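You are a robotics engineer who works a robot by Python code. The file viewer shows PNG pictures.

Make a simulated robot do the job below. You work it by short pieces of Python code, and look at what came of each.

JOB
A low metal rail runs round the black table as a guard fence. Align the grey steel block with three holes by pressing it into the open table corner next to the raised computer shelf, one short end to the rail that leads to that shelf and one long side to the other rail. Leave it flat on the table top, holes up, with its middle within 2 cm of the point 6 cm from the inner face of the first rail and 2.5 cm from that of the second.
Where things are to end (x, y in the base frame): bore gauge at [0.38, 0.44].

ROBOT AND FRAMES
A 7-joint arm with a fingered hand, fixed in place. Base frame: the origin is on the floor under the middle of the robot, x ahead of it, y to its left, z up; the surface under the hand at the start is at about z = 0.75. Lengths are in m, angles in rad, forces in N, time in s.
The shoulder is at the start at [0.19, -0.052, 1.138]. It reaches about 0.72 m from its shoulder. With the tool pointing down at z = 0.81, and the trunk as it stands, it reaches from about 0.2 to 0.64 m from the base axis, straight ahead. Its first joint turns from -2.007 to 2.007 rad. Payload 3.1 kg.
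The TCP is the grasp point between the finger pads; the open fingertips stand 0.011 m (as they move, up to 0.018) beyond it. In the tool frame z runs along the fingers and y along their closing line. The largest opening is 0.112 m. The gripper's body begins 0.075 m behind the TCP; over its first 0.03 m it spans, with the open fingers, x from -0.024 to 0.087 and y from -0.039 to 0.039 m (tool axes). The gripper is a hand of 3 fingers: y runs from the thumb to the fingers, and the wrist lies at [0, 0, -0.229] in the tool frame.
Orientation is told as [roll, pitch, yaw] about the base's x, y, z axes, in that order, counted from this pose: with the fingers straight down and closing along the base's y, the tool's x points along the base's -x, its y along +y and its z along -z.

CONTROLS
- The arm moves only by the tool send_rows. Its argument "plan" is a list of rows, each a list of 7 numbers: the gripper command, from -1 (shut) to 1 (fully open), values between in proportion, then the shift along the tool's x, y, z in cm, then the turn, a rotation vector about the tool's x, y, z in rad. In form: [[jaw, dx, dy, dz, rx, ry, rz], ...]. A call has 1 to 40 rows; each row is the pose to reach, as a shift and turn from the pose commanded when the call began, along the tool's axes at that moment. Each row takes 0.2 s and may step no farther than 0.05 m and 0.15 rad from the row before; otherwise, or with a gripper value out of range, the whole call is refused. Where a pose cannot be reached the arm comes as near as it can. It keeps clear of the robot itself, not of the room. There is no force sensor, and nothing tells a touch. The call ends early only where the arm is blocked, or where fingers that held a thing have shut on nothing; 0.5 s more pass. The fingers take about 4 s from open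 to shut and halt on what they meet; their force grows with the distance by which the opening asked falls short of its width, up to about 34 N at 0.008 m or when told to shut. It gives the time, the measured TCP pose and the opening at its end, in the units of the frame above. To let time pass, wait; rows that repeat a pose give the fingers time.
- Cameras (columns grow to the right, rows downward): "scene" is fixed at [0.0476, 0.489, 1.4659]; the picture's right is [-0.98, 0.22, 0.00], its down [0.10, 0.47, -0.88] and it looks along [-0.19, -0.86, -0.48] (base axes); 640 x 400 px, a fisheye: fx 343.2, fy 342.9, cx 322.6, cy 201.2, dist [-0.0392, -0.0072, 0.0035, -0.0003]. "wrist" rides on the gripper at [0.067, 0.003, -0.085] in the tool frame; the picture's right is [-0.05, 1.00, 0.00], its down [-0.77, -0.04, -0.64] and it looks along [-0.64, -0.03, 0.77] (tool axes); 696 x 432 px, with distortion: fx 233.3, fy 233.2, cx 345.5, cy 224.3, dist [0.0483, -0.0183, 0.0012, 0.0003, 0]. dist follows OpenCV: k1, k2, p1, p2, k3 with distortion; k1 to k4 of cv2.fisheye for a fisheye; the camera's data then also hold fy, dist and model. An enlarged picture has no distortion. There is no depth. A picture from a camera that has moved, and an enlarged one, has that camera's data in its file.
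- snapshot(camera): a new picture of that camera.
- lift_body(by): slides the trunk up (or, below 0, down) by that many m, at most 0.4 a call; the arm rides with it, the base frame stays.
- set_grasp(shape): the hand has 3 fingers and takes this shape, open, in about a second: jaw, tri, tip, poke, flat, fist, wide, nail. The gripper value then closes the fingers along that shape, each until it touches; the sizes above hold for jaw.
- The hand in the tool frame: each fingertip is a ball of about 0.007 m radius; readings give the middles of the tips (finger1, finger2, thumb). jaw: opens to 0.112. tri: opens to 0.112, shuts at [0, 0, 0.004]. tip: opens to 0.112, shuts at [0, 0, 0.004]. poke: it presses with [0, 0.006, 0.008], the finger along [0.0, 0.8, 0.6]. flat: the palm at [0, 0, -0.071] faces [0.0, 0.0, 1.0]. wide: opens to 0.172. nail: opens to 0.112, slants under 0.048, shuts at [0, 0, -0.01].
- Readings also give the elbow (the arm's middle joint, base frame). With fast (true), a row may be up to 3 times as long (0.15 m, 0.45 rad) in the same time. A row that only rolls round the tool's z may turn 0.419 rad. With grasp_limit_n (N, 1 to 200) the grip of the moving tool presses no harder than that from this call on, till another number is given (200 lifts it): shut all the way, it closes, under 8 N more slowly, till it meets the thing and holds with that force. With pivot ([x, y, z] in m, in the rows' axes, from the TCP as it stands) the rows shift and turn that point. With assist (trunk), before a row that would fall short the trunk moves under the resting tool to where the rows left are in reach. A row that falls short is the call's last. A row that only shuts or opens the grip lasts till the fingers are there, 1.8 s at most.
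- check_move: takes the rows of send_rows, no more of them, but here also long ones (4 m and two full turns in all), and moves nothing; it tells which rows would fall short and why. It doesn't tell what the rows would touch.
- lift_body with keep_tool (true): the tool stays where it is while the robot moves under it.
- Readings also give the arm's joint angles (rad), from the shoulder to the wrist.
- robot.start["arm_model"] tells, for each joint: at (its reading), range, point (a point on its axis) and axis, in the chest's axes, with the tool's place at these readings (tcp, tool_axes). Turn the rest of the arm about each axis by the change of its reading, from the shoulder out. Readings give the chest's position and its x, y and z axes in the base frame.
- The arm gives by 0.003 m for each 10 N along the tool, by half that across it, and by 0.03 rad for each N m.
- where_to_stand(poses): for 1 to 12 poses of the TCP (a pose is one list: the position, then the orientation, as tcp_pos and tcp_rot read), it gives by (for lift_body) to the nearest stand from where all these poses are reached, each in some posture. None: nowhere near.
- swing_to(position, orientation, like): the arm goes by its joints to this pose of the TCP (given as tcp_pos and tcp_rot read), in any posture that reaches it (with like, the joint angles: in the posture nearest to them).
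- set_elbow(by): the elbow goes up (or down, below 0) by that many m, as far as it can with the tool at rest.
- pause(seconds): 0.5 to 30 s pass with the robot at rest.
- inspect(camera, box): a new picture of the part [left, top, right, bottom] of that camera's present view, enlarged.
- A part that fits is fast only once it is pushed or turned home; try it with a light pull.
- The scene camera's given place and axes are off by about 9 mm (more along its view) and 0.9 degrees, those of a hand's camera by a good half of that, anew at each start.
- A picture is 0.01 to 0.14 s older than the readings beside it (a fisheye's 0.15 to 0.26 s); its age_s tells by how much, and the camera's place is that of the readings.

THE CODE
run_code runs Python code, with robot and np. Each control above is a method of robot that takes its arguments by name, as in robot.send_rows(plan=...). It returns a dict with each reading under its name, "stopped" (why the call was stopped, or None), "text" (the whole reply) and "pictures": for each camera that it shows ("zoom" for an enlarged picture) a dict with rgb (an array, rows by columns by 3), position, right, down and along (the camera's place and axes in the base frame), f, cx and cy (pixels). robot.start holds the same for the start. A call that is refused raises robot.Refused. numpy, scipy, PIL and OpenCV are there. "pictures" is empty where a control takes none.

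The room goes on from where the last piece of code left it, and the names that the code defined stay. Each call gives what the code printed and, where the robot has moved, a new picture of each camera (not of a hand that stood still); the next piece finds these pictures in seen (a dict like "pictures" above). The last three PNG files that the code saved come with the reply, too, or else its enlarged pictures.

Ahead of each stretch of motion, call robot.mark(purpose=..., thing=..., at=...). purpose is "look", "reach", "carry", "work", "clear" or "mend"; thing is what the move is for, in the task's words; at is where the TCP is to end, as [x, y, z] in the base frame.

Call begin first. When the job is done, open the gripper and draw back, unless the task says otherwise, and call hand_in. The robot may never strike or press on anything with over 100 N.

Request:
begin()

```text
The code runs in /workdir/runs/start0.
t: 0.0
tcp_pos: [0.5051, 0.0355, 0.9777]
tcp_rot: [-0.001, 0.001, -0.001]
gripper_width: 0.1122
shape: jaw
fingertips: [[0.0107, 0.0623, 0.0059], [-0.0103, 0.0625, 0.0054], [-0.0005, -0.0626, 0.0042]]
joint angles: [0.382, -0.651, 0.503, 1.869, 0.0, 0.77, -1.302]
elbow: [0.3292, -0.0139, 1.3478]
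trunk travel left (down, up): [-0.735, 0.255]
chest position: [0.0017, 0.0009, 1.1581]
chest axes: [[1.0, 0.0004, -0.0017], [-0.0004, 1.0, -0.0009], [0.0017, 0.0009, 1.0]]
at 0 s; pictures: scene, wrist
```

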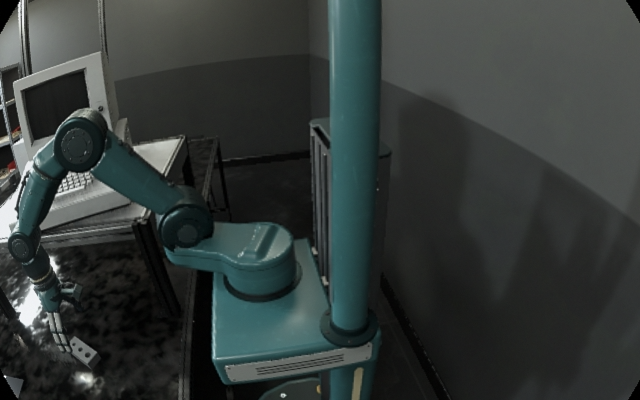

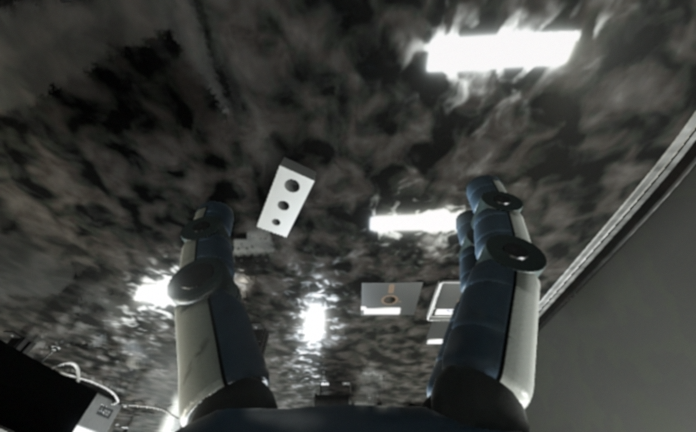

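```python
import numpy as np, cv2
from PIL import Image
s=robot.start
for k,v in s.items():
    if k!='pictures': print(k, v)
for c,p in s['pictures'].items():
    print(c,{k:v for k,v in p.items() if k!='rgb'})
    im=Image.fromarray(p['rgb']); im=im.resize((im.width*2,im.height*2),Image.LANCZOS); im.save(f'{c}_0.png')
```

```text
stopped None
text t: 0.0
tcp_pos: [0.5051, 0.0355, 0.9777]
tcp_rot: [-0.001, 0.001, -0.001]
gripper_width: 0.1122
shape: jaw
fingertips: [[0.0107, 0.0623, 0.0059], [-0.0103, 0.0625, 0.0054], [-0.0005, -0.0626, 0.0042]]
joint angles: [0.382, -0.651, 0.503, 1.869, 0.0, 0.77, -1.302]
elbow: [0.3292, -0.0139, 1.3478]
trunk travel left (down, up): [-0.735, 0.255]
chest position: [0.0017, 0.0009, 1.1581]
chest axes: [[1.0, 0.0004, -0.0017], [-0.0004, 1.0, -0.0009], [0.0017, 0.0009, 1.0]]
t 0.0
tcp_pos [0.5051, 0.0355, 0.9777]
tcp_rot [-0.001, 0.001, -0.001]
gripper_width 0.1122
shape jaw
fingertips [[0.0107, 0.0623, 0.0059], [-0.0103, 0.0625, 0.0054], [-0.0005, -0.0626, 0.0042]]
joint angles [0.382, -0.651, 0.503, 1.869, 0.0, 0.77, -1.302]
elbow [0.3292, -0.0139, 1.3478]
trunk travel left (down, up) [-0.735, 0.255]
chest position [0.0017, 0.0009, 1.1581]
chest axes [[1.0, 0.0004, -0.0017], [-0.0004, 1.0, -0.0009], [0.0017, 0.0009, 1.0]]
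arm_model {'at': [0.38188, -0.65031, 0.503, 1.86872, -0.00035, 0.76917, -1.30236], 'range': [[-1.95477, 1.95477], [-2.35619, 2.35619], [-0.31416, 2.70526], [0.03491, 2.56563], [-2.86234, 2.86234], [-2.00713, 2.00713], [-3.00197, 3.00197]], 'point': [[0.0582, -0.001, -0.0998], [0.188, -0.0532, -0.0196], [0.188, -0.0532, 0.0004], [0.3254, -0.0155, 0.1909], [0.3973, 0.0043, 0.162], [0.5012, 0.033, 0.0513], [0.5013, 0.033, -0.0187]], 'axis': [[0.0017, 0.0009, -1.0], [0.0017, 0.0009, -1.0], [-0.2653, 0.9642, 0.0004], [-0.2653, 0.9642, 0.0004], [0.6722, 0.1853, -0.7168], [-0.2655, 0.9641, 0.0002], [0.0023, 0.0009, -1.0]], 'slides': [False, False, False, False, False, False, False], 'tcp': [0.5017, 0.0332, -0.1774], 'tool_axes': [[-1.0, -0.0004, -0.0023], [-0.0004, 1.0, 0.0009], [0.0023, 0.0009, -1.0]]}
scene {'position': array([0.0476, 0.489 , 1.4659]), 'right': array([-0.9762,  0.2169,  0.    ]), 'down': array([ 0.1042,  0.4687, -0.8772]), 'along': array([-0.1903, -0.8563, -0.4801]), 'f': 343.2, 'cx': 322.6, 'cy': 201.2, 'fy': 342.9, 'dist': array([-0.0392, -0.0072,  0.0035, -0.0003]), 'model': 'fisheye', 'age_s': 0.199}
wrist {'position': array([0.4384, 0.0386, 1.0644]), 'right': array([4.600e-02, 9.989e-01, 3.000e-04]), 'down': array([ 0.7715, -0.0357,  0.6353]), 'along': array([ 0.6346, -0.029 , -0.7724]), 'f': 233.3, 'cx': 345.5, 'cy': 224.3, 'fy': 233.2, 'dist': array([ 0.0483, -0.0183,  0.0012,  0.0003,  0.    ]), 'model': 'radial', 'age_s': 0.022}
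at 0 s; pictures: scene_0.png, wrist_0.png
```

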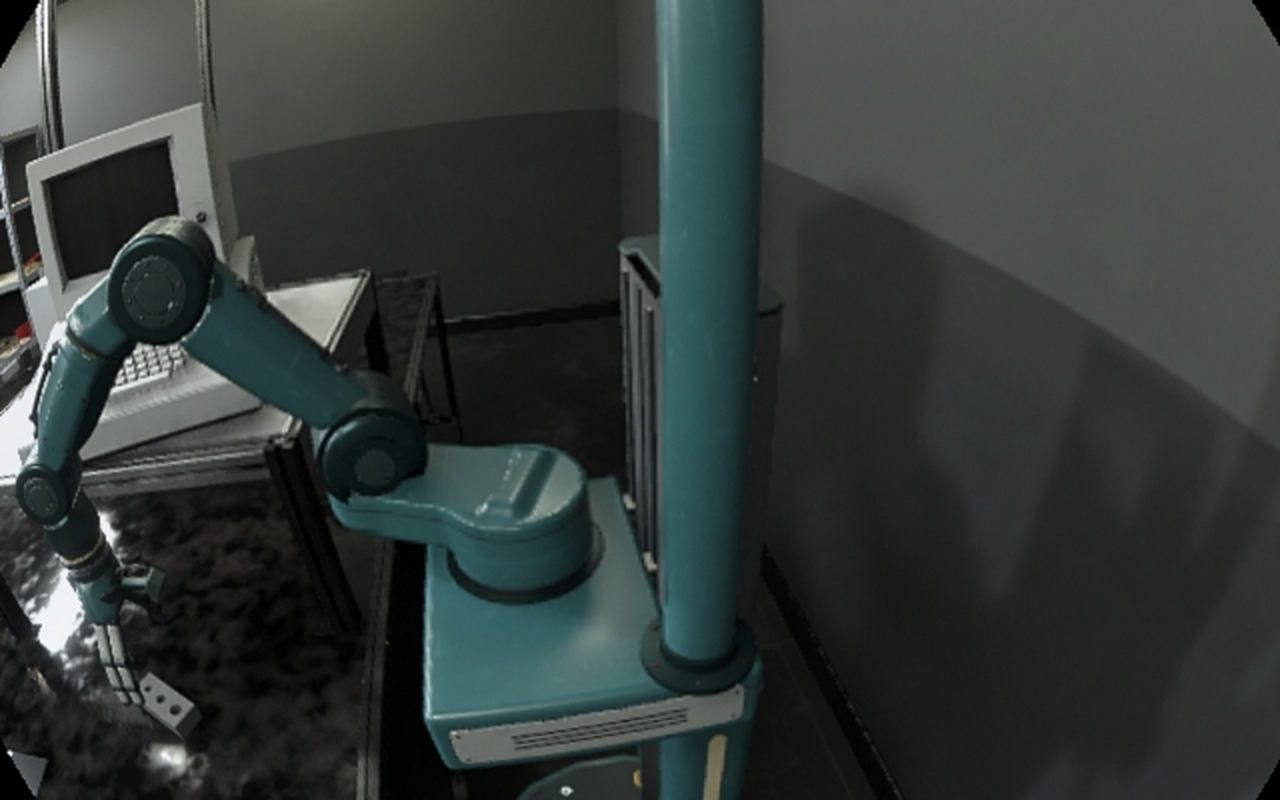

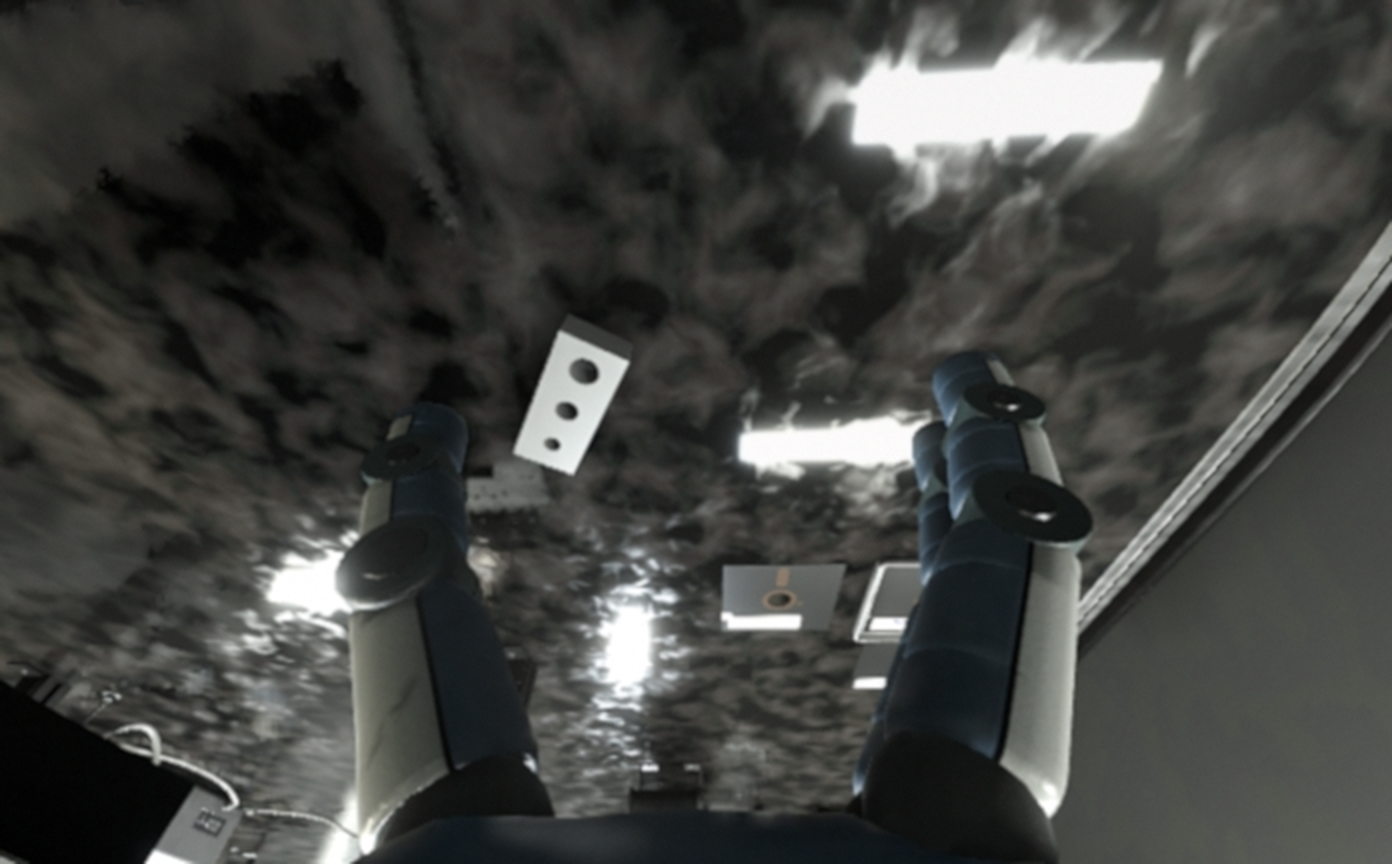

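```python
from scipy.spatial.transform import Rotation as Rot
def camR(p): return np.array([p['right'],p['down'],p['along']]).T
def Kof(p): return np.array([[p['f'],0,p['cx']],[0,p.get('fy',p['f']),p['cy']],[0,0,1.]])
def ray(p,uv):
    uv=np.array(uv,float).reshape(-1,1,2); K=Kof(p)
    m=p.get('model')
    if m=='fisheye': n=cv2.fisheye.undistortPoints(uv,K,np.array(p['dist'],float))
    elif p.get('dist') is not None: n=cv2.undistortPointsIter(uv,K,np.array(p['dist'],float),None,None,(3,100,1e-9))
    else: n=cv2.undistortPoints(uv,K,None)
    n=n.reshape(-1,2); d=np.c_[n,np.ones(len(n))]@camR(p).T
    return d/np.linalg.norm(d,axis=1)[:,None]
def onz(p,uv,z):
    d=ray(p,uv); o=np.array(p['position']); return o+d*((z-o[2])/d[:,2])[:,None]
def proj(p,X):
    X=np.array(X,float).reshape(-1,3); c=(X-np.array(p['position']))@camR(p); K=Kof(p)
    m=p.get('model')
    if m=='fisheye':
        r=np.hypot(c[:,0],c[:,1]); th=np.arctan2(r,c[:,2]); k=p['dist']
        td=th*(1+k[0]*th**2+k[1]*th**4+k[2]*th**6+k[3]*th**8); n=c[:,:2]*(td/np.maximum(r,1e-9))[:,None]
    else:
        n=c[:,:2]/c[:,2:3]
        if p.get('dist') is not None:
            k1,k2,p1,p2,k3=p['dist']; x,y=n.T; r2=x*x+y*y; f=1+k1*r2+k2*r2**2+k3*r2**3
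            n=np.c_[x*f+2*p1*x*y+p2*(r2+2*x*x), y*f+p1*(r2+2*y*y)+2*p2*x*y]
            n[r2>3.9]=1e3
        n[c[:,2]<=0]=1e3
    return n*[K[0,0],K[1,1]]+[K[0,2],K[1,2]]
def ortho(p,z,xr,yr,res=0.001,gamma=0.6,grid=0.05):
    xs=np.arange(xr[1],xr[0],-res); ys=np.arange(yr[1],yr[0],-res)
    Y,X=np.meshgrid(ys,xs); uv=proj(p,np.c_[X.ravel(),Y.ravel(),np.full(X.size,z)]).astype(np.float32).reshape(*X.shape,2)
    im=cv2.remap(p['rgb'],uv[...,0],uv[...,1],cv2.INTER_CUBIC)
    im=(255*(im/255.)**gamma).astype(np.uint8).copy()
    for x in np.arange(np.ceil(xr[0]/grid)*grid,xr[1],grid):
        r=int(round((xr[1]-x)/res)); cv2.line(im,(0,r),(12,r),(255,255,0),1); cv2.putText(im,f'{x:.2f}',(14,r+4),0,0.4,(255,255,0))
        for y in np.arange(np.ceil(yr[0]/grid)*grid,yr[1],grid):
            c=int(round((yr[1]-y)/res)); cv2.circle(im,(c,r),1,(255,0,0),-1)
    for y in np.arange(np.ceil(yr[0]/grid)*grid,yr[1],grid):
        c=int(round((yr[1]-y)/res)); cv2.line(im,(c,0),(c,12),(255,255,0),1); cv2.putText(im,f'{y:.2f}',(c-15,24),0,0.4,(255,255,0))
    return im
S0=s['pictures']['scene']; W0=s['pictures']['wrist']
Image.fromarray(ortho(S0,0.75,(0.1,0.9),(-0.6,0.6))).save('o_s.png')
Image.fromarray(ortho(W0,0.75,(0.1,1.1),(-0.6,0.6))).save('o_w.png')
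z=robot.inspect(camera='scene',box=[0,260,224,400])
print({k:v for k,v in z['pictures']['zoom'].items() if k!='rgb'}, z['pictures']['zoom']['rgb'].shape)
ZS=z['pictures']['zoom']
Image.fromarray((255*(ZS['rgb']/255.)**0.6).astype(np.uint8)).save('z_s.png')
```

```text
{'position': array([0.0476, 0.489 , 1.4659]), 'right': array([-0.9762,  0.2169,  0.    ]), 'down': array([ 0.1042,  0.4687, -0.8772]), 'along': array([-0.1903, -0.8563, -0.4801]), 'f': 325.7, 'cx': 698.2, 'cy': -58.5, 'age_s': 0.199} (640, 640, 3)
at 0 s; pictures: o_s.png, o_w.png, z_s.png
```

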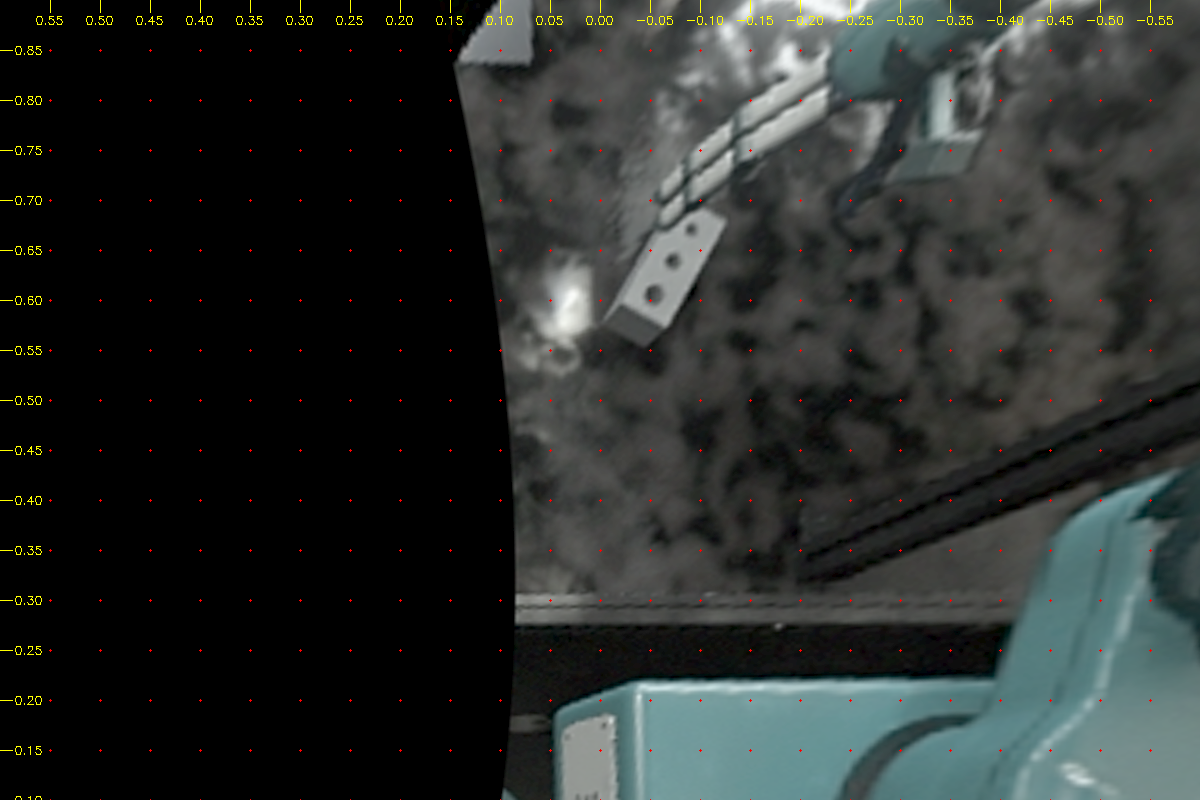

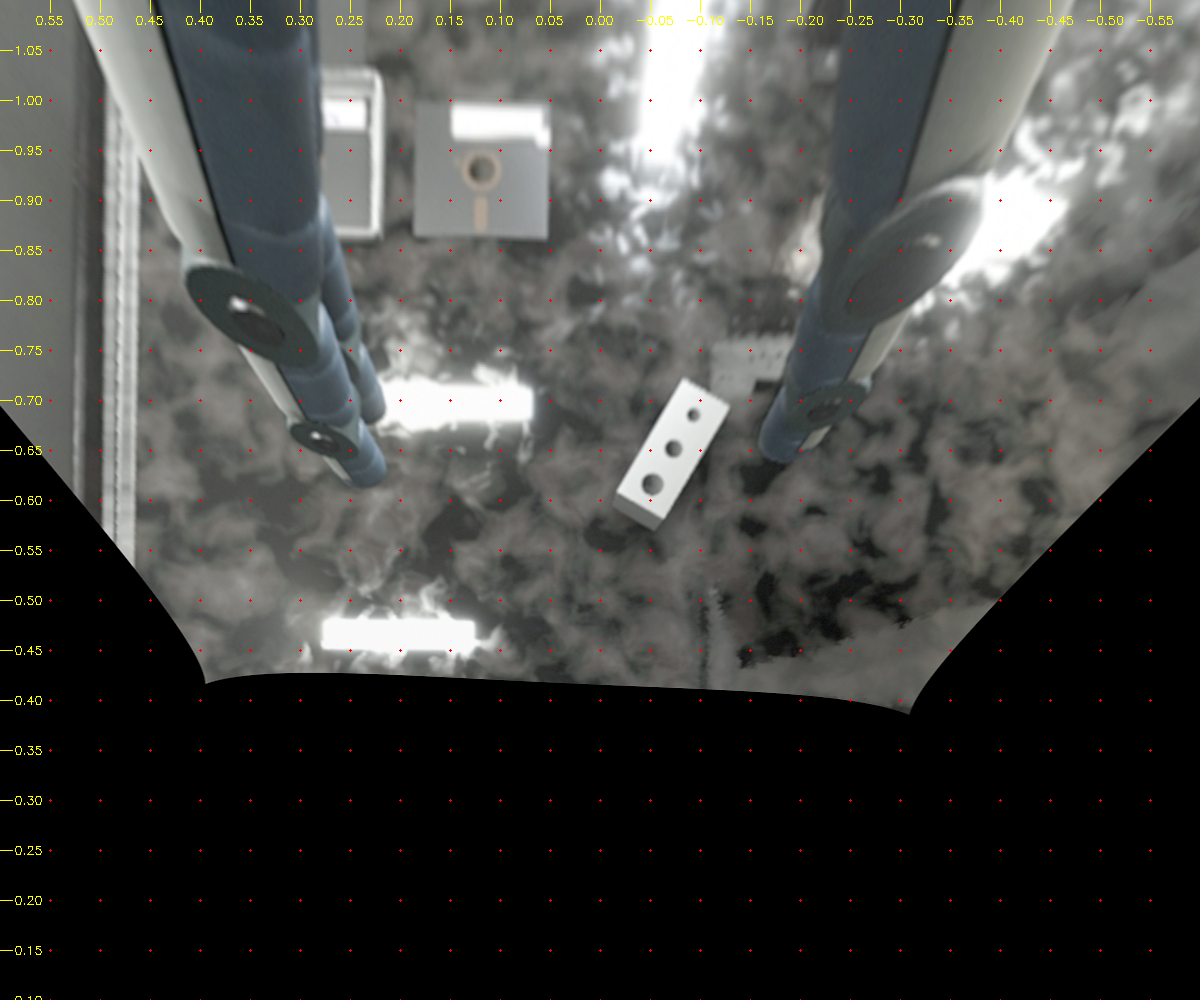

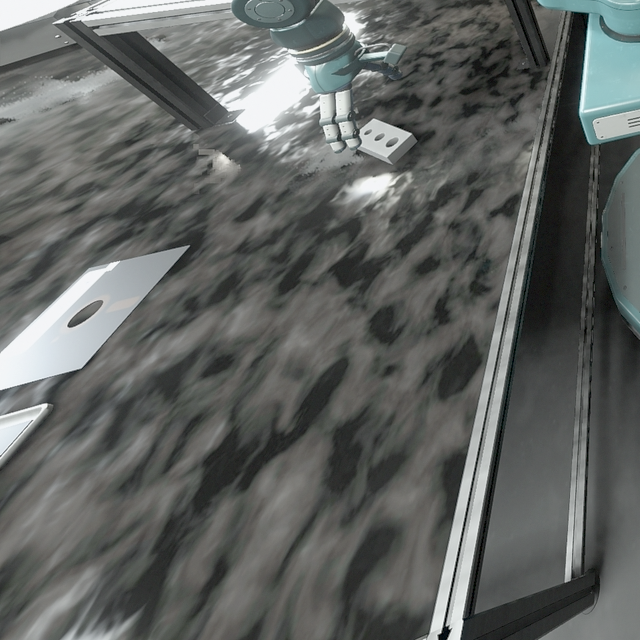

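```python
Image.fromarray(ortho(ZS,0.75,(0.1,0.9),(-0.4,0.6))).save('o_zs.png')
z=robot.inspect(camera='wrist',box=[235,148,335,248]); ZW=z['pictures']['zoom']
print({k:v for k,v in ZW.items() if k!='rgb'},ZW['rgb'].shape)
Image.fromarray(ZW['rgb']).save('zw.png')
z=robot.inspect(camera='scene',box=[55,322,115,382]); ZS2=z['pictures']['zoom']
print({k:v for k,v in ZS2.items() if k!='rgb'},ZS2['rgb'].shape)
Image.fromarray((255*(ZS2['rgb']/255.)**0.7).astype(np.uint8)).save('zs2.png')
```

```text
{'position': array([0.4384, 0.0386, 1.0644]), 'right': array([4.600e-02, 9.989e-01, 3.000e-04]), 'down': array([ 0.7715, -0.0357,  0.6353]), 'along': array([ 0.6346, -0.029 , -0.7724]), 'f': 1014.9, 'cx': 608.7, 'cy': 330.9, 'age_s': 0.022} (434, 696, 3)
{'position': array([0.0476, 0.489 , 1.4659]), 'right': array([-0.9762,  0.2169,  0.    ]), 'down': array([ 0.1042,  0.4687, -0.8772]), 'along': array([-0.1903, -0.8563, -0.4801]), 'f': 1305.8, 'cx': 1620.0, 'cy': -513.6, 'age_s': 0.199} (640, 640, 3)
at 0 s; pictures: o_zs.png, zw.png, zs2.png
```

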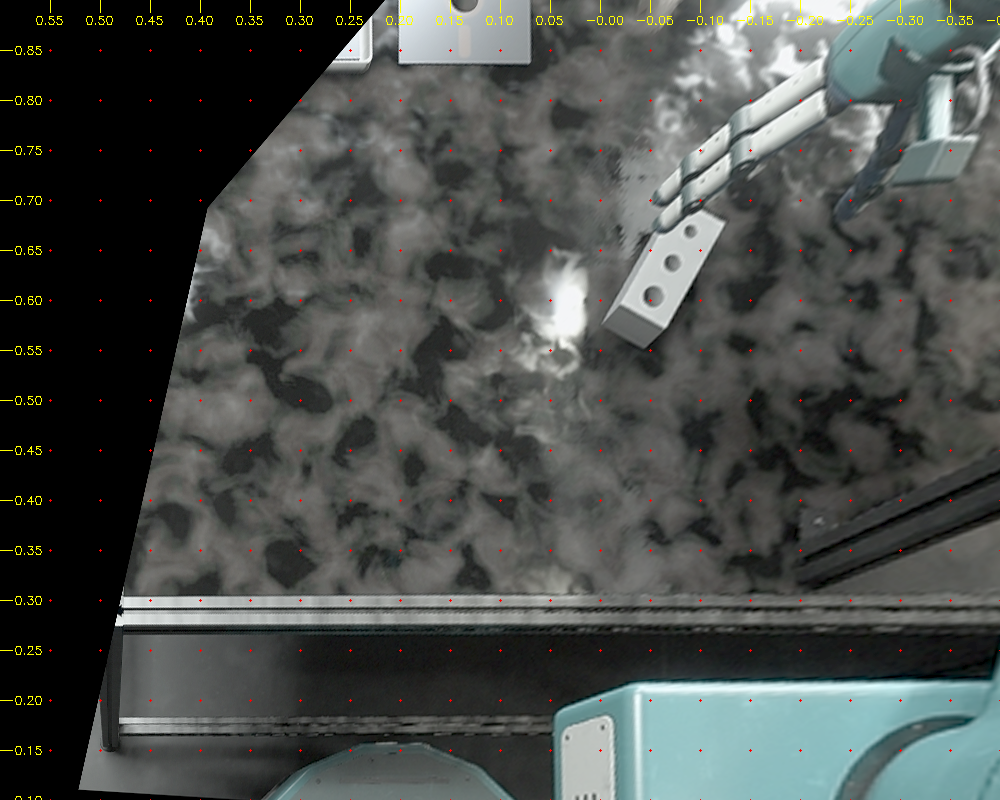

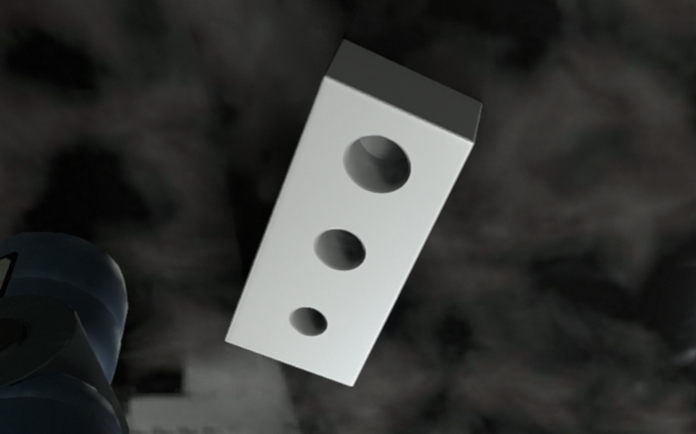

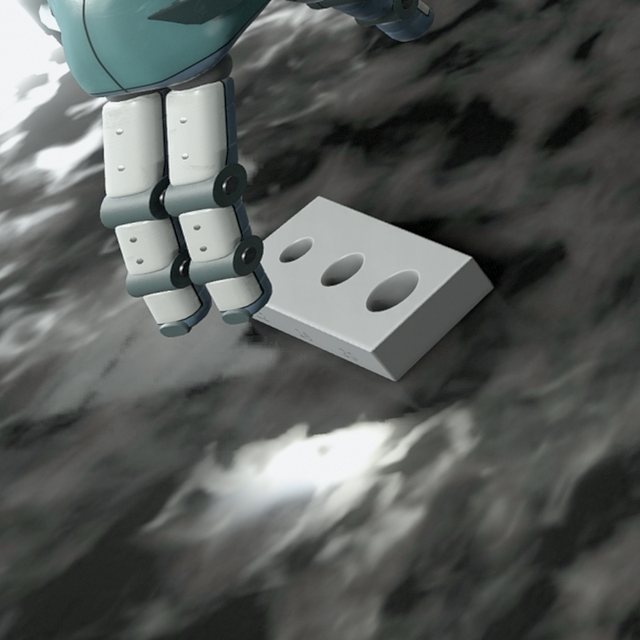

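```python
from scipy.optimize import least_squares
wt=[(325,76),(474,142),(353,386),(225,341)]; wb=[(345,39),(483,103)]
st=[(472,257),(373,351),(319,196)]; sb=[(495,287),(396,381)]
for zt in (0.77,0.775,0.78,0.785,0.79):
    P=onz(ZW,wt,zt); print(zt,P.mean(0).round(4),np.linalg.norm(P-np.roll(P,-1,0),axis=1).round(4), np.degrees(np.arctan2(*(P[2]-P[1]+P[3]-P[0])[[1,0]])))
    Q=onz(ZS2,st,zt); print('  s',((Q[1]+Q[2])/2).round(4),np.linalg.norm(Q[0]-Q[1]).round(4),np.linalg.norm(Q[0]-Q[2]).round(4),np.degrees(np.arctan2(*(Q[2]-Q[0])[[1,0]])))
print(onz(ZW,wt,0.78),onz(ZW,wb,0.75)); print(onz(ZS2,st,0.78),onz(ZS2,sb,0.75))
# fingertips in the scene picture
def toolR(rpy): return Rot.from_euler('xyz',rpy).as_matrix()@np.diag([-1,1,-1.])
tips=np.array(s['tcp_pos'])+np.array(s['fingertips'])@toolR(s['tcp_rot']).T
print(tips,proj(ZS2,tips),proj(ZW,tips),proj(W0,tips))
for yaw in (0,np.pi/2,-np.pi/2,np.pi):
    print(yaw, robot.where_to_stand(poses=[[0.63,-0.06,0.775,0,0,yaw-0.53]])['text'], robot.where_to_stand(poses=[[0.38,0.44,0.775,0,0,yaw]])['text'])
```

```text
0.77 [ 0.6386 -0.0651  0.77  ] [0.0501 0.1217 0.0504 0.1218] -30.45012326479428
  s [ 0.6187 -0.0554  0.77  ] 0.0491 0.1166 -29.51258682794465
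0.775 [ 0.6352 -0.0634  0.775 ] [0.0492 0.1196 0.0495 0.1197] -30.450123264794286
  s [ 0.6146 -0.0515  0.775 ] 0.0488 0.1157 -29.51258682794464
0.78 [ 0.6318 -0.0616  0.78  ] [0.0484 0.1175 0.0487 0.1177] -30.450123264794286
  s [ 0.6104 -0.0475  0.78  ] 0.0484 0.1149 -29.512586827944617
0.785 [ 0.6284 -0.0598  0.785 ] [0.0475 0.1155 0.0478 0.1156] -30.450123264794286
  s [ 0.6063 -0.0436  0.785 ] 0.0481 0.1141 -29.51258682794466
0.79 [ 0.625  -0.0581  0.79  ] [0.0467 0.1134 0.0469 0.1135] -30.450123264794286
  s [ 0.6022 -0.0397  0.79  ] 0.0477 0.1132 -29.51258682794466
[[ 0.56898989 -0.05271524  0.78      ]
 [ 0.59323007 -0.01087038  0.78      ]
 [ 0.69463362 -0.0703094   0.78      ]
 [ 0.67034967 -0.11247532  0.78      ]] [[ 0.5703063  -0.05299305  0.75      ]
 [ 0.59495098 -0.01111523  0.75      ]]
[[ 0.54903055 -0.04059397  0.78      ]
 [ 0.57188403  0.00210992  0.78      ]
 [ 0.64901368 -0.0971907   0.78      ]] [[ 5.50191287e-01 -4.25536774e-02  7.50000000e-01]
 [ 5.74812925e-01 -5.14461176e-05  7.50000000e-01]]
[[ 0.49445634  0.09780474  0.97174841]
 [ 0.51545702  0.09798424  0.97222721]
 [ 0.50553326 -0.02710463  0.9735621 ]] [[223.37701118 281.58601723]
 [155.36540555 293.80994076]
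 [385.30198312  11.43767553]] [[1202.60343225  160.23262425]
 [1147.44118688  320.37224061]
 [  54.91065134  299.30057899]] [[484.14344615 184.58692459]
 [470.90521943 221.92972577]
 [216.64102085 217.03281101]]
0 by: -0.1 by: None
1.5707963267948966 by: -0.1 by: None
-1.5707963267948966 by: -0.1 by: None
3.141592653589793 by: -0.1 by: None
at 0 s; pictures: scene, wrist
```

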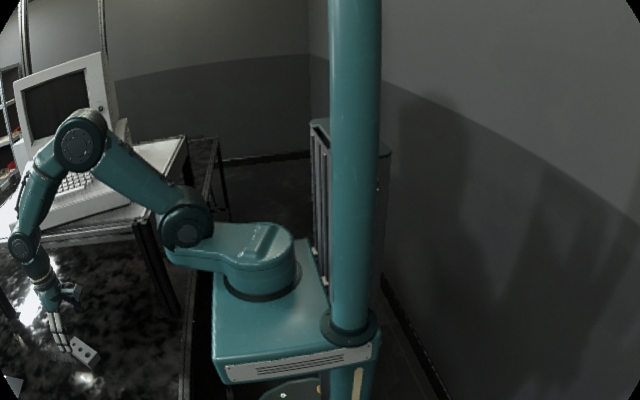

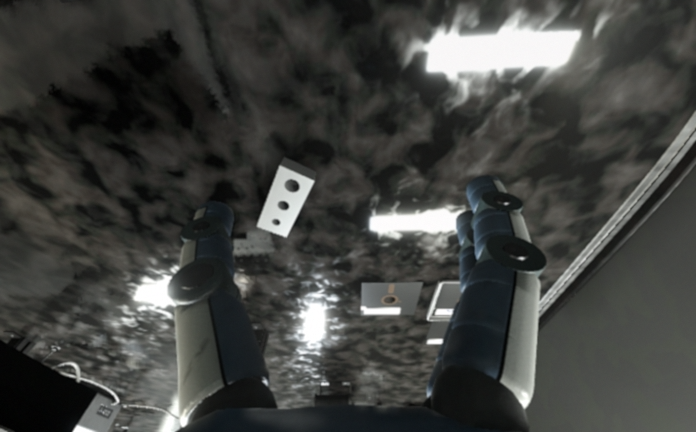

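```python
def g(im,ga=0.7): return Image.fromarray((255*(im/255.)**ga).astype(np.uint8))
def info(p): return {k:v for k,v in p.items() if k!='rgb'},p['rgb'].shape
ZR=robot.inspect(camera='wrist',box=[596,110,696,210])['pictures']['zoom']; print(info(ZR)); g(ZR['rgb']).save('a.png')
ZS3=robot.inspect(camera='scene',box=[150,300,210,360])['pictures']['zoom']; print(info(ZS3)); g(ZS3['rgb'],0.5).save('b.png')
ZR2=robot.inspect(camera='wrist',box=[496,0,696,200])['pictures']['zoom']; print(info(ZR2)); g(ZR2['rgb']).save('c.png')
for pos in ([0.38,0.44,0.78],[0.38,0.44,0.85],[0.38,0.40,0.78],[0.42,0.40,0.78],[0.45,0.44,0.78],[0.4,0.3,0.78],[0.45,0.35,0.78]):
    print(pos,[robot.where_to_stand(poses=[pos+[0,0,yaw]])['text'] for yaw in (0,1.57)])
def row_to(cur_p,cur_R,p,R,jaw):
    d=cur_R.T@(np.array(p)-cur_p)*100; rv=Rot.from_matrix(cur_R.T@R).as_rotvec()
    return [float(jaw)]+d.tolist()+rv.tolist()
p0=np.array(s['tcp_pos']); R0=toolR(s['tcp_rot'])
for pos in ([0.38,0.44,0.78],[0.38,0.44,0.88],[0.63,-0.06,0.77]):
    print(pos,robot.check_move(plan=[row_to(p0,R0,pos,toolR([0,0,0]),1)])['text'])
```

```text
({'position': array([0.4384, 0.0386, 1.0644]), 'right': array([4.600e-02, 9.989e-01, 3.000e-04]), 'down': array([ 0.7715, -0.0357,  0.6353]), 'along': array([ 0.6346, -0.029 , -0.7724]), 'f': 1013.0, 'cx': -933.6, 'cy': 495.6, 'age_s': 0.022}, (434, 696, 3))
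({'position': array([0.0476, 0.489 , 1.4659]), 'right': array([-0.9762,  0.2169,  0.    ]), 'down': array([ 0.1042,  0.4687, -0.8772]), 'along': array([-0.1903, -0.8563, -0.4801]), 'f': 2387.5, 'cx': 1478.8, 'cy': -729.2, 'age_s': 0.199}, (640, 640, 3))
({'position': array([0.4384, 0.0386, 1.0644]), 'right': array([4.600e-02, 9.989e-01, 3.000e-04]), 'down': array([ 0.7715, -0.0357,  0.6353]), 'along': array([ 0.6346, -0.029 , -0.7724]), 'f': 459.6, 'cx': -167.4, 'cy': 481.0, 'age_s': 0.022}, (434, 696, 3))
[0.38, 0.44, 0.78] ['by: None', 'by: None']
[0.38, 0.44, 0.85] ['by: None', 'by: None']
[0.38, 0.4, 0.78] ['by: None', 'by: None']
[0.42, 0.4, 0.78] ['by: None', 'by: None']
[0.45, 0.44, 0.78] ['by: None', 'by: None']
[0.4, 0.3, 0.78] ['by: -0.1', 'by: -0.1']
[0.45, 0.35, 0.78] ['by: None', 'by: None']
[0.38, 0.44, 0.78] every row is in reach
fingertips at the last pose, as now bent (base frame): [[0.368, 0.501, 0.777], [0.388, 0.501, 0.777], [0.379, 0.376, 0.778]]
[0.38, 0.44, 0.88] every row is in reach
fingertips at the last pose, as now bent (base frame): [[0.368, 0.5, 0.877], [0.388, 0.5, 0.877], [0.378, 0.375, 0.878]]
[0.63, -0.06, 0.77] every row is in reach
fingertips at the last pose, as now bent (base frame): [[0.619, 0.001, 0.766], [0.639, 0.001, 0.766], [0.629, -0.124, 0.767]]
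at 0 s; pictures: scene, wrist, a.png, b.png, c.png
```

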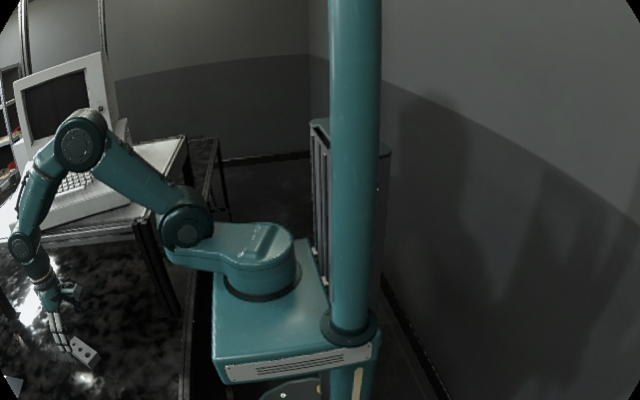

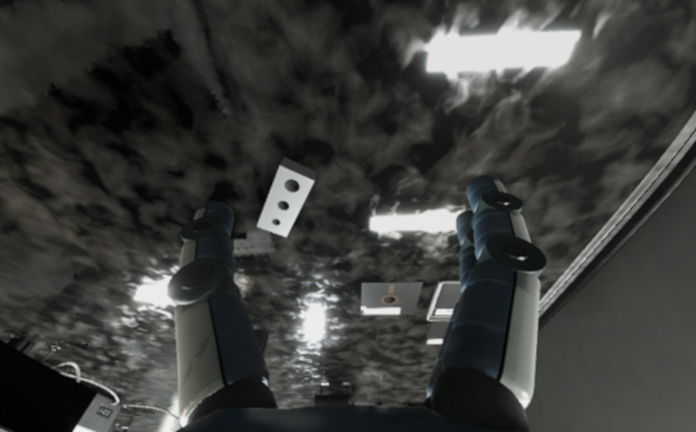

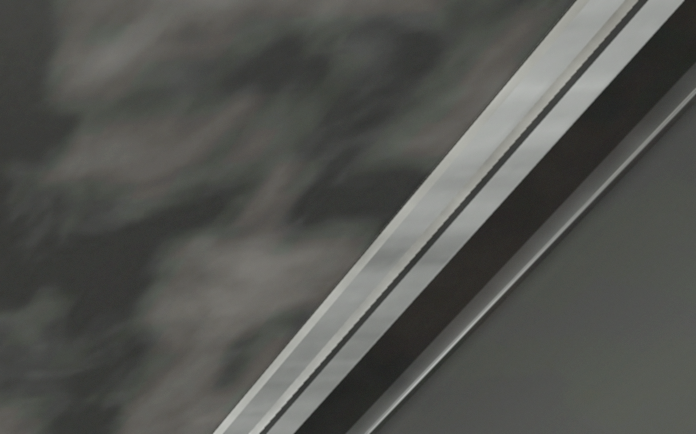

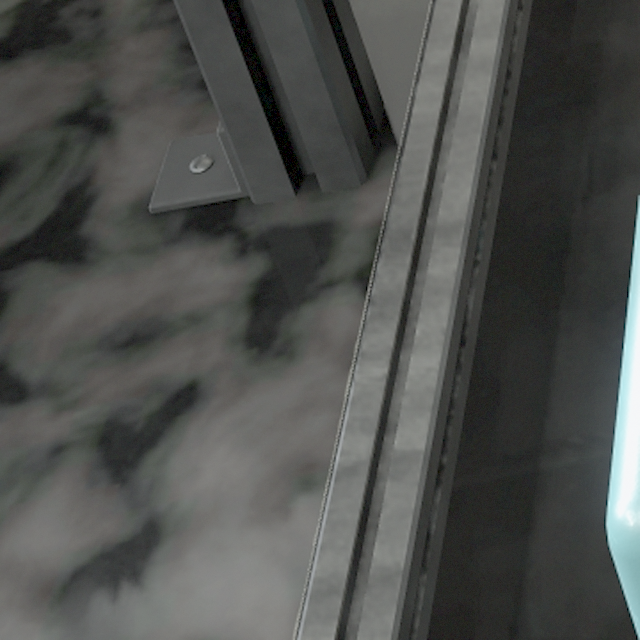

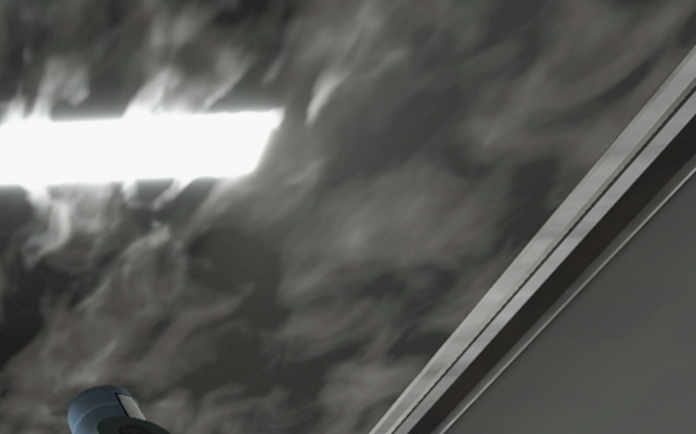

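```python
o=ortho(ZR,0.75,(0.56,0.72),(0.42,0.55),res=0.0002,gamma=0.8,grid=0.01); Image.fromarray(o).save('a.png')
ZS4=robot.inspect(camera='scene',box=[0,300,220,400])['pictures']['zoom']; print(info(ZS4)); g(ZS4['rgb'],0.6).save('b.png')
o=ortho(ZS,0.75,(0.24,0.36),(0.36,0.52),res=0.0002,gamma=0.8,grid=0.01); Image.fromarray(o).save('c.png')
```

```text
({'position': array([0.0476, 0.489 , 1.4659]), 'right': array([-0.9762,  0.2169,  0.    ]), 'down': array([ 0.1042,  0.4687, -0.8772]), 'along': array([-0.1903, -0.8563, -0.4801]), 'f': 348.5, 'cx': 747.3, 'cy': -107.6, 'age_s': 0.199}, (640, 640, 3))
at 0 s; pictures: a.png, b.png, c.png
```

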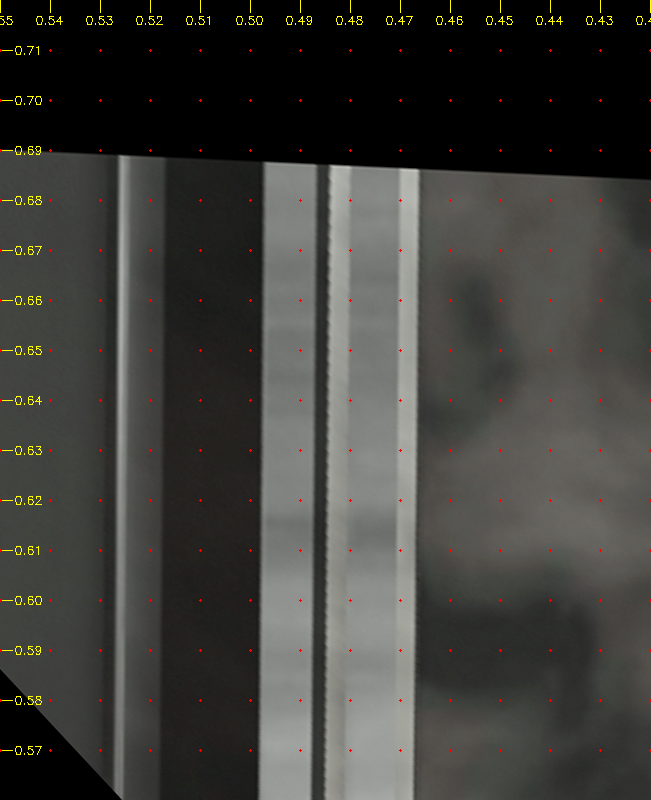

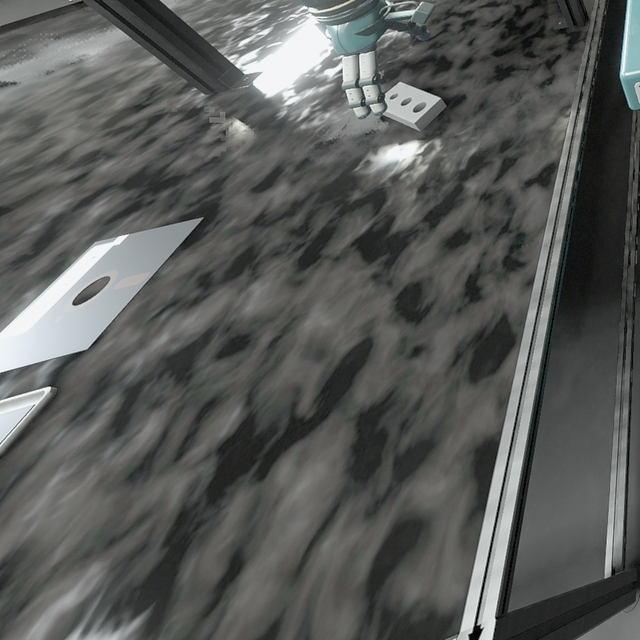

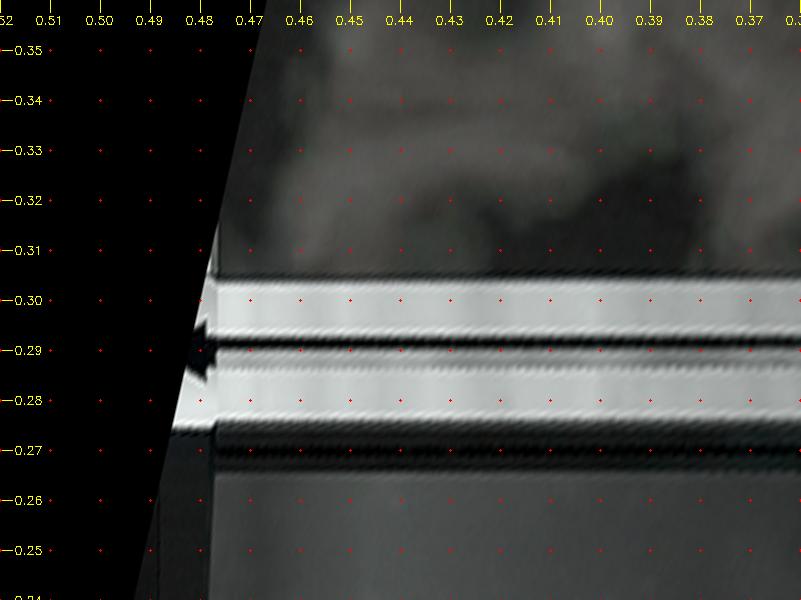

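```python
# shelf front edge from the scene picture
d=ray(S0,[(140,222)])[0]; o=S0['position']; t=(-0.2-o[1])/d[1]; top=o+t*d; print('leg top',top)
print(onz(S0,[(140,222),(80,231),(45,236),(5,240),(42,229),(128,203)],top[2]).round(3))
robot.mark(purpose='reach',thing='grey steel block with three holes',at=[0.633,-0.062,0.776])
r=robot.lift_body(by=-0.10); print(r['text'])
W1=robot.snapshot(camera='wrist')['pictures']['wrist']
c=proj(W1,[[0.633,-0.062,0.77]])[0]; print(c)
ZW1=robot.inspect(camera='wrist',box=[int(c[0]-60),int(c[1]-60),int(c[0]+60),int(c[1]+60)])['pictures']['zoom']; print(info(ZW1)); g(ZW1['rgb'],0.9).save('a.png')
```

```text
leg top [ 0.33709676 -0.2         1.07598736]
[[ 0.337 -0.2    1.076]
 [ 0.512 -0.187  1.076]
 [ 0.634 -0.179  1.076]
 [ 0.813 -0.178  1.076]
 [ 0.669 -0.218  1.076]
 [ 0.403 -0.31   1.076]]
t: 1.8
tcp_pos: [0.5046, 0.0343, 0.8787]
tcp_rot: [-0.001, 0.001, -0.001]
gripper_width: 0.1122
shape: jaw
fingertips: [[0.0107, 0.0623, 0.0059], [-0.0103, 0.0625, 0.0054], [-0.0005, -0.0626, 0.0042]]
joint angles: [0.38, -0.649, 0.504, 1.868, -0.002, 0.77, -1.302]
elbow: [0.3294, -0.0141, 1.2485]
trunk travel left (down, up): [-0.635, 0.355]
chest position: [0.0019, 0.0011, 1.0584]
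chest axes: [[1.0, 0.0, -0.0016], [0.0, 1.0, -0.0009], [0.0016, 0.0009, 1.0]]
[268.31898537 250.9607089 ]
({'position': array([0.4376, 0.0383, 0.964 ]), 'right': array([ 0.0442,  0.999 , -0.0026]), 'down': array([ 0.7731, -0.0325,  0.6335]), 'along': array([ 0.6329, -0.03  , -0.7737]), 'f': 848.4, 'cx': 626.1, 'cy': 124.5, 'age_s': 0.042}, (434, 696, 3))
at 2 s; pictures: scene, wrist, a.png
```

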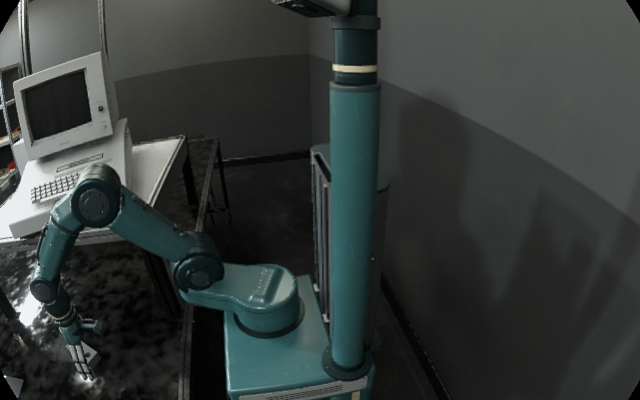

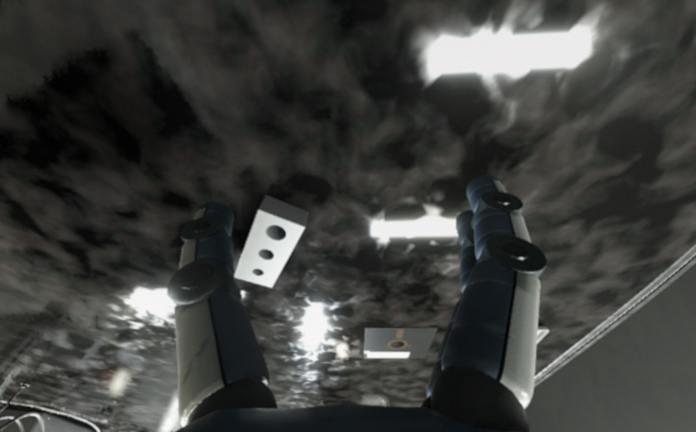

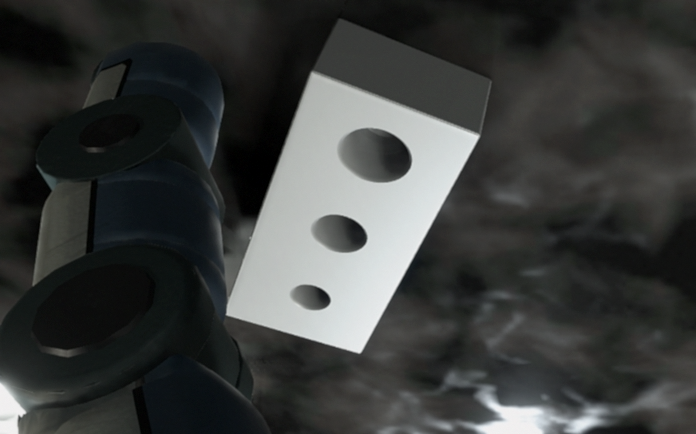

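```python
wt1=[(311,71),(480,135),(360,353),(226,315)]; wb1=[(339,18),(492,81)]
def corners(cx,cy,zt,yaw,L,W,H):
    a=np.array([np.cos(yaw),np.sin(yaw),0]); b=np.array([-np.sin(yaw),np.cos(yaw),0]); c=np.array([cx,cy,zt])
    T=np.array([c-a*L/2-b*W/2,c-a*L/2+b*W/2,c+a*L/2+b*W/2,c+a*L/2-b*W/2])
    return np.r_[T,T-[0,0,H]]
def adj(p,dr,dt=(0,0,0)):
    q=dict(p); R=camR(p); R2=R@Rot.from_rotvec(dr).as_matrix(); q['right'],q['down'],q['along']=R2.T; q['position']=np.array(p['position'])+R@np.array(dt); return q
def res(x,fix=False):
    C=corners(*x[:7])[:6]; out=[]
    for p,uv in ((ZW,wt+wb),(ZW1,wt1+wb1)):
        out+=list((proj(adj(p,x[7:10]),C)-uv).ravel())
    out+=list(x[7:10]/0.008)
    if fix: out+=[(x[4]-0.12)/0.0002,(x[5]-0.05)/0.0002]
    return out
for fix in (False,True):
    f=least_squares(res,[0.633,-0.062,0.78,-0.53,0.12,0.05,0.03,0,0,0],args=(fix,)); print(f.x.round(4),np.round(f.fun,1))
```

```text
[ 0.6362 -0.0659  0.7711 -0.5292  0.1212  0.0499  0.0277  0.0045 -0.0039
 -0.0032] [ 0.1 -0.9  0.   0.3  0.1  0.9  1.1 -0.  -1.3 -0.5 -0.3  0.1  1.4  0.1
 -0.6  0.8  0.5  0.8 -0.9 -1.2  0.3  0.2 -0.4 -0.4  0.6 -0.5 -0.4]
[ 0.6345 -0.0649  0.7714 -0.5293  0.1201  0.0499  0.0279  0.0076 -0.0027
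 -0.0023] [-0.1 -0.7  0.   0.6  0.5  0.5  1.1 -0.6 -1.5 -0.3 -0.4  0.3  1.2 -0.
 -0.4  1.   0.8  1.  -1.2 -1.2  0.2 -0.1 -0.2 -0.5  1.  -0.3 -0.3  0.3
 -0.7]
at 2 s; pictures: none, as the robot has not moved
```

```python
from scipy.spatial.transform import Slerp
cmd={'p':np.array([0.5048,0.0350,0.8782]),'R':toolR([0,0,0]),'jaw':1.0}
def jaw_of(w): return float(np.clip(2*w/0.112-1,-1,1))
def mk(poses):
    return [row_to(cmd['p'],cmd['R'],p,R,j) for p,R,j in poses]
def run(poses,**kw):
    global last
    last=robot.send_rows(plan=mk(poses),**kw)
    cmd['p'],cmd['R'],cmd['jaw']=np.array(poses[-1][0],float),poses[-1][1],poses[-1][2]
    print(last['text'],'\nstopped:',last['stopped'],'cmd',cmd['p'].round(4)); return last
def ss(u): return u*u*(3-2*u)
def path(pts,R1,j1,n,p0=None,R0=None,j0=None):
    "Bezier through control points, eased"
    P=[cmd['p'] if p0 is None else np.array(p0,float)]+[np.array(q,float) for q in pts]
    sl=Slerp([0,1],Rot.from_matrix([cmd['R'] if R0 is None else R0,R1])); j0=cmd['jaw'] if j0 is None else j0; out=[]
    for i in range(1,n+1):
        u=ss(i/n); Q=list(P)
        while len(Q)>1: Q=[(1-u)*a+u*b for a,b in zip(Q,Q[1:])]
        out.append((Q[0],sl(min(u,1)).as_matrix(),j0+(j1-j0)*u))
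    return out
Rg=toolR([0,0,-0.529])
pl=path([[0.62,-0.055,0.87],[0.634,-0.064,0.815]],Rg,jaw_of(0.08),10)
print(robot.check_move(plan=mk(pl+[([0.634,-0.064,0.77],Rg,0)]))['text'])
robot.mark(purpose='reach',thing='grey steel block with three holes',at=[0.634,-0.064,0.775])
r=run(pl)
ZW2=robot.inspect(camera='wrist',box=[230,10,470,250])['pictures']['zoom']; print(info(ZW2)); g(ZW2['rgb'],0.8).resize((1392,868),Image.BICUBIC).save('a.png')
ZS5=robot.inspect(camera='scene',box=[55,315,115,375])['pictures']['zoom']; g(ZS5['rgb']).save('b.png')
```

```text
every row is in reach
fingertips at the last pose, as now bent (base frame): [[0.656, -0.006, 0.766], [0.673, -0.016, 0.766], [0.601, -0.119, 0.767]]
t: 5.0
tcp_pos: [0.6323, -0.0651, 0.8175]
tcp_rot: [-0.005, 0.003, -0.523]
gripper_width: 0.0763
shape: jaw
fingertips: [[0.0099, 0.0461, 0.0047], [-0.0096, 0.0458, 0.0041], [-0.0006, -0.0474, 0.0052]]
joint angles: [0.279, -0.218, 1.108, 0.997, -0.003, 1.038, -1.108]
elbow: [0.4176, -0.0519, 1.134]
joints allow a turn about the tool's z of: [4.189, -1.92]
trunk travel left (down, up): [-0.635, 0.355]
chest position: [0.0024, 0.0008, 1.0582]
chest axes: [[1.0, 0.0, -0.0022], [0.0, 1.0, -0.0005], [0.0022, 0.0005, 1.0]] 
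stopped: None cmd [ 0.634 -0.064  0.815]
({'position': array([ 0.5761, -0.0283,  0.9028]), 'right': array([ 0.5372,  0.8435, -0.0033]), 'down': array([ 0.6536, -0.4138,  0.6337]), 'along': array([ 0.5331, -0.3426, -0.7736]), 'f': 430.9, 'cx': 340.0, 'cy': 386.6, 'age_s': 0.038}, (434, 696, 3))
at 5 s; pictures: scene, wrist, a.png, b.png
```

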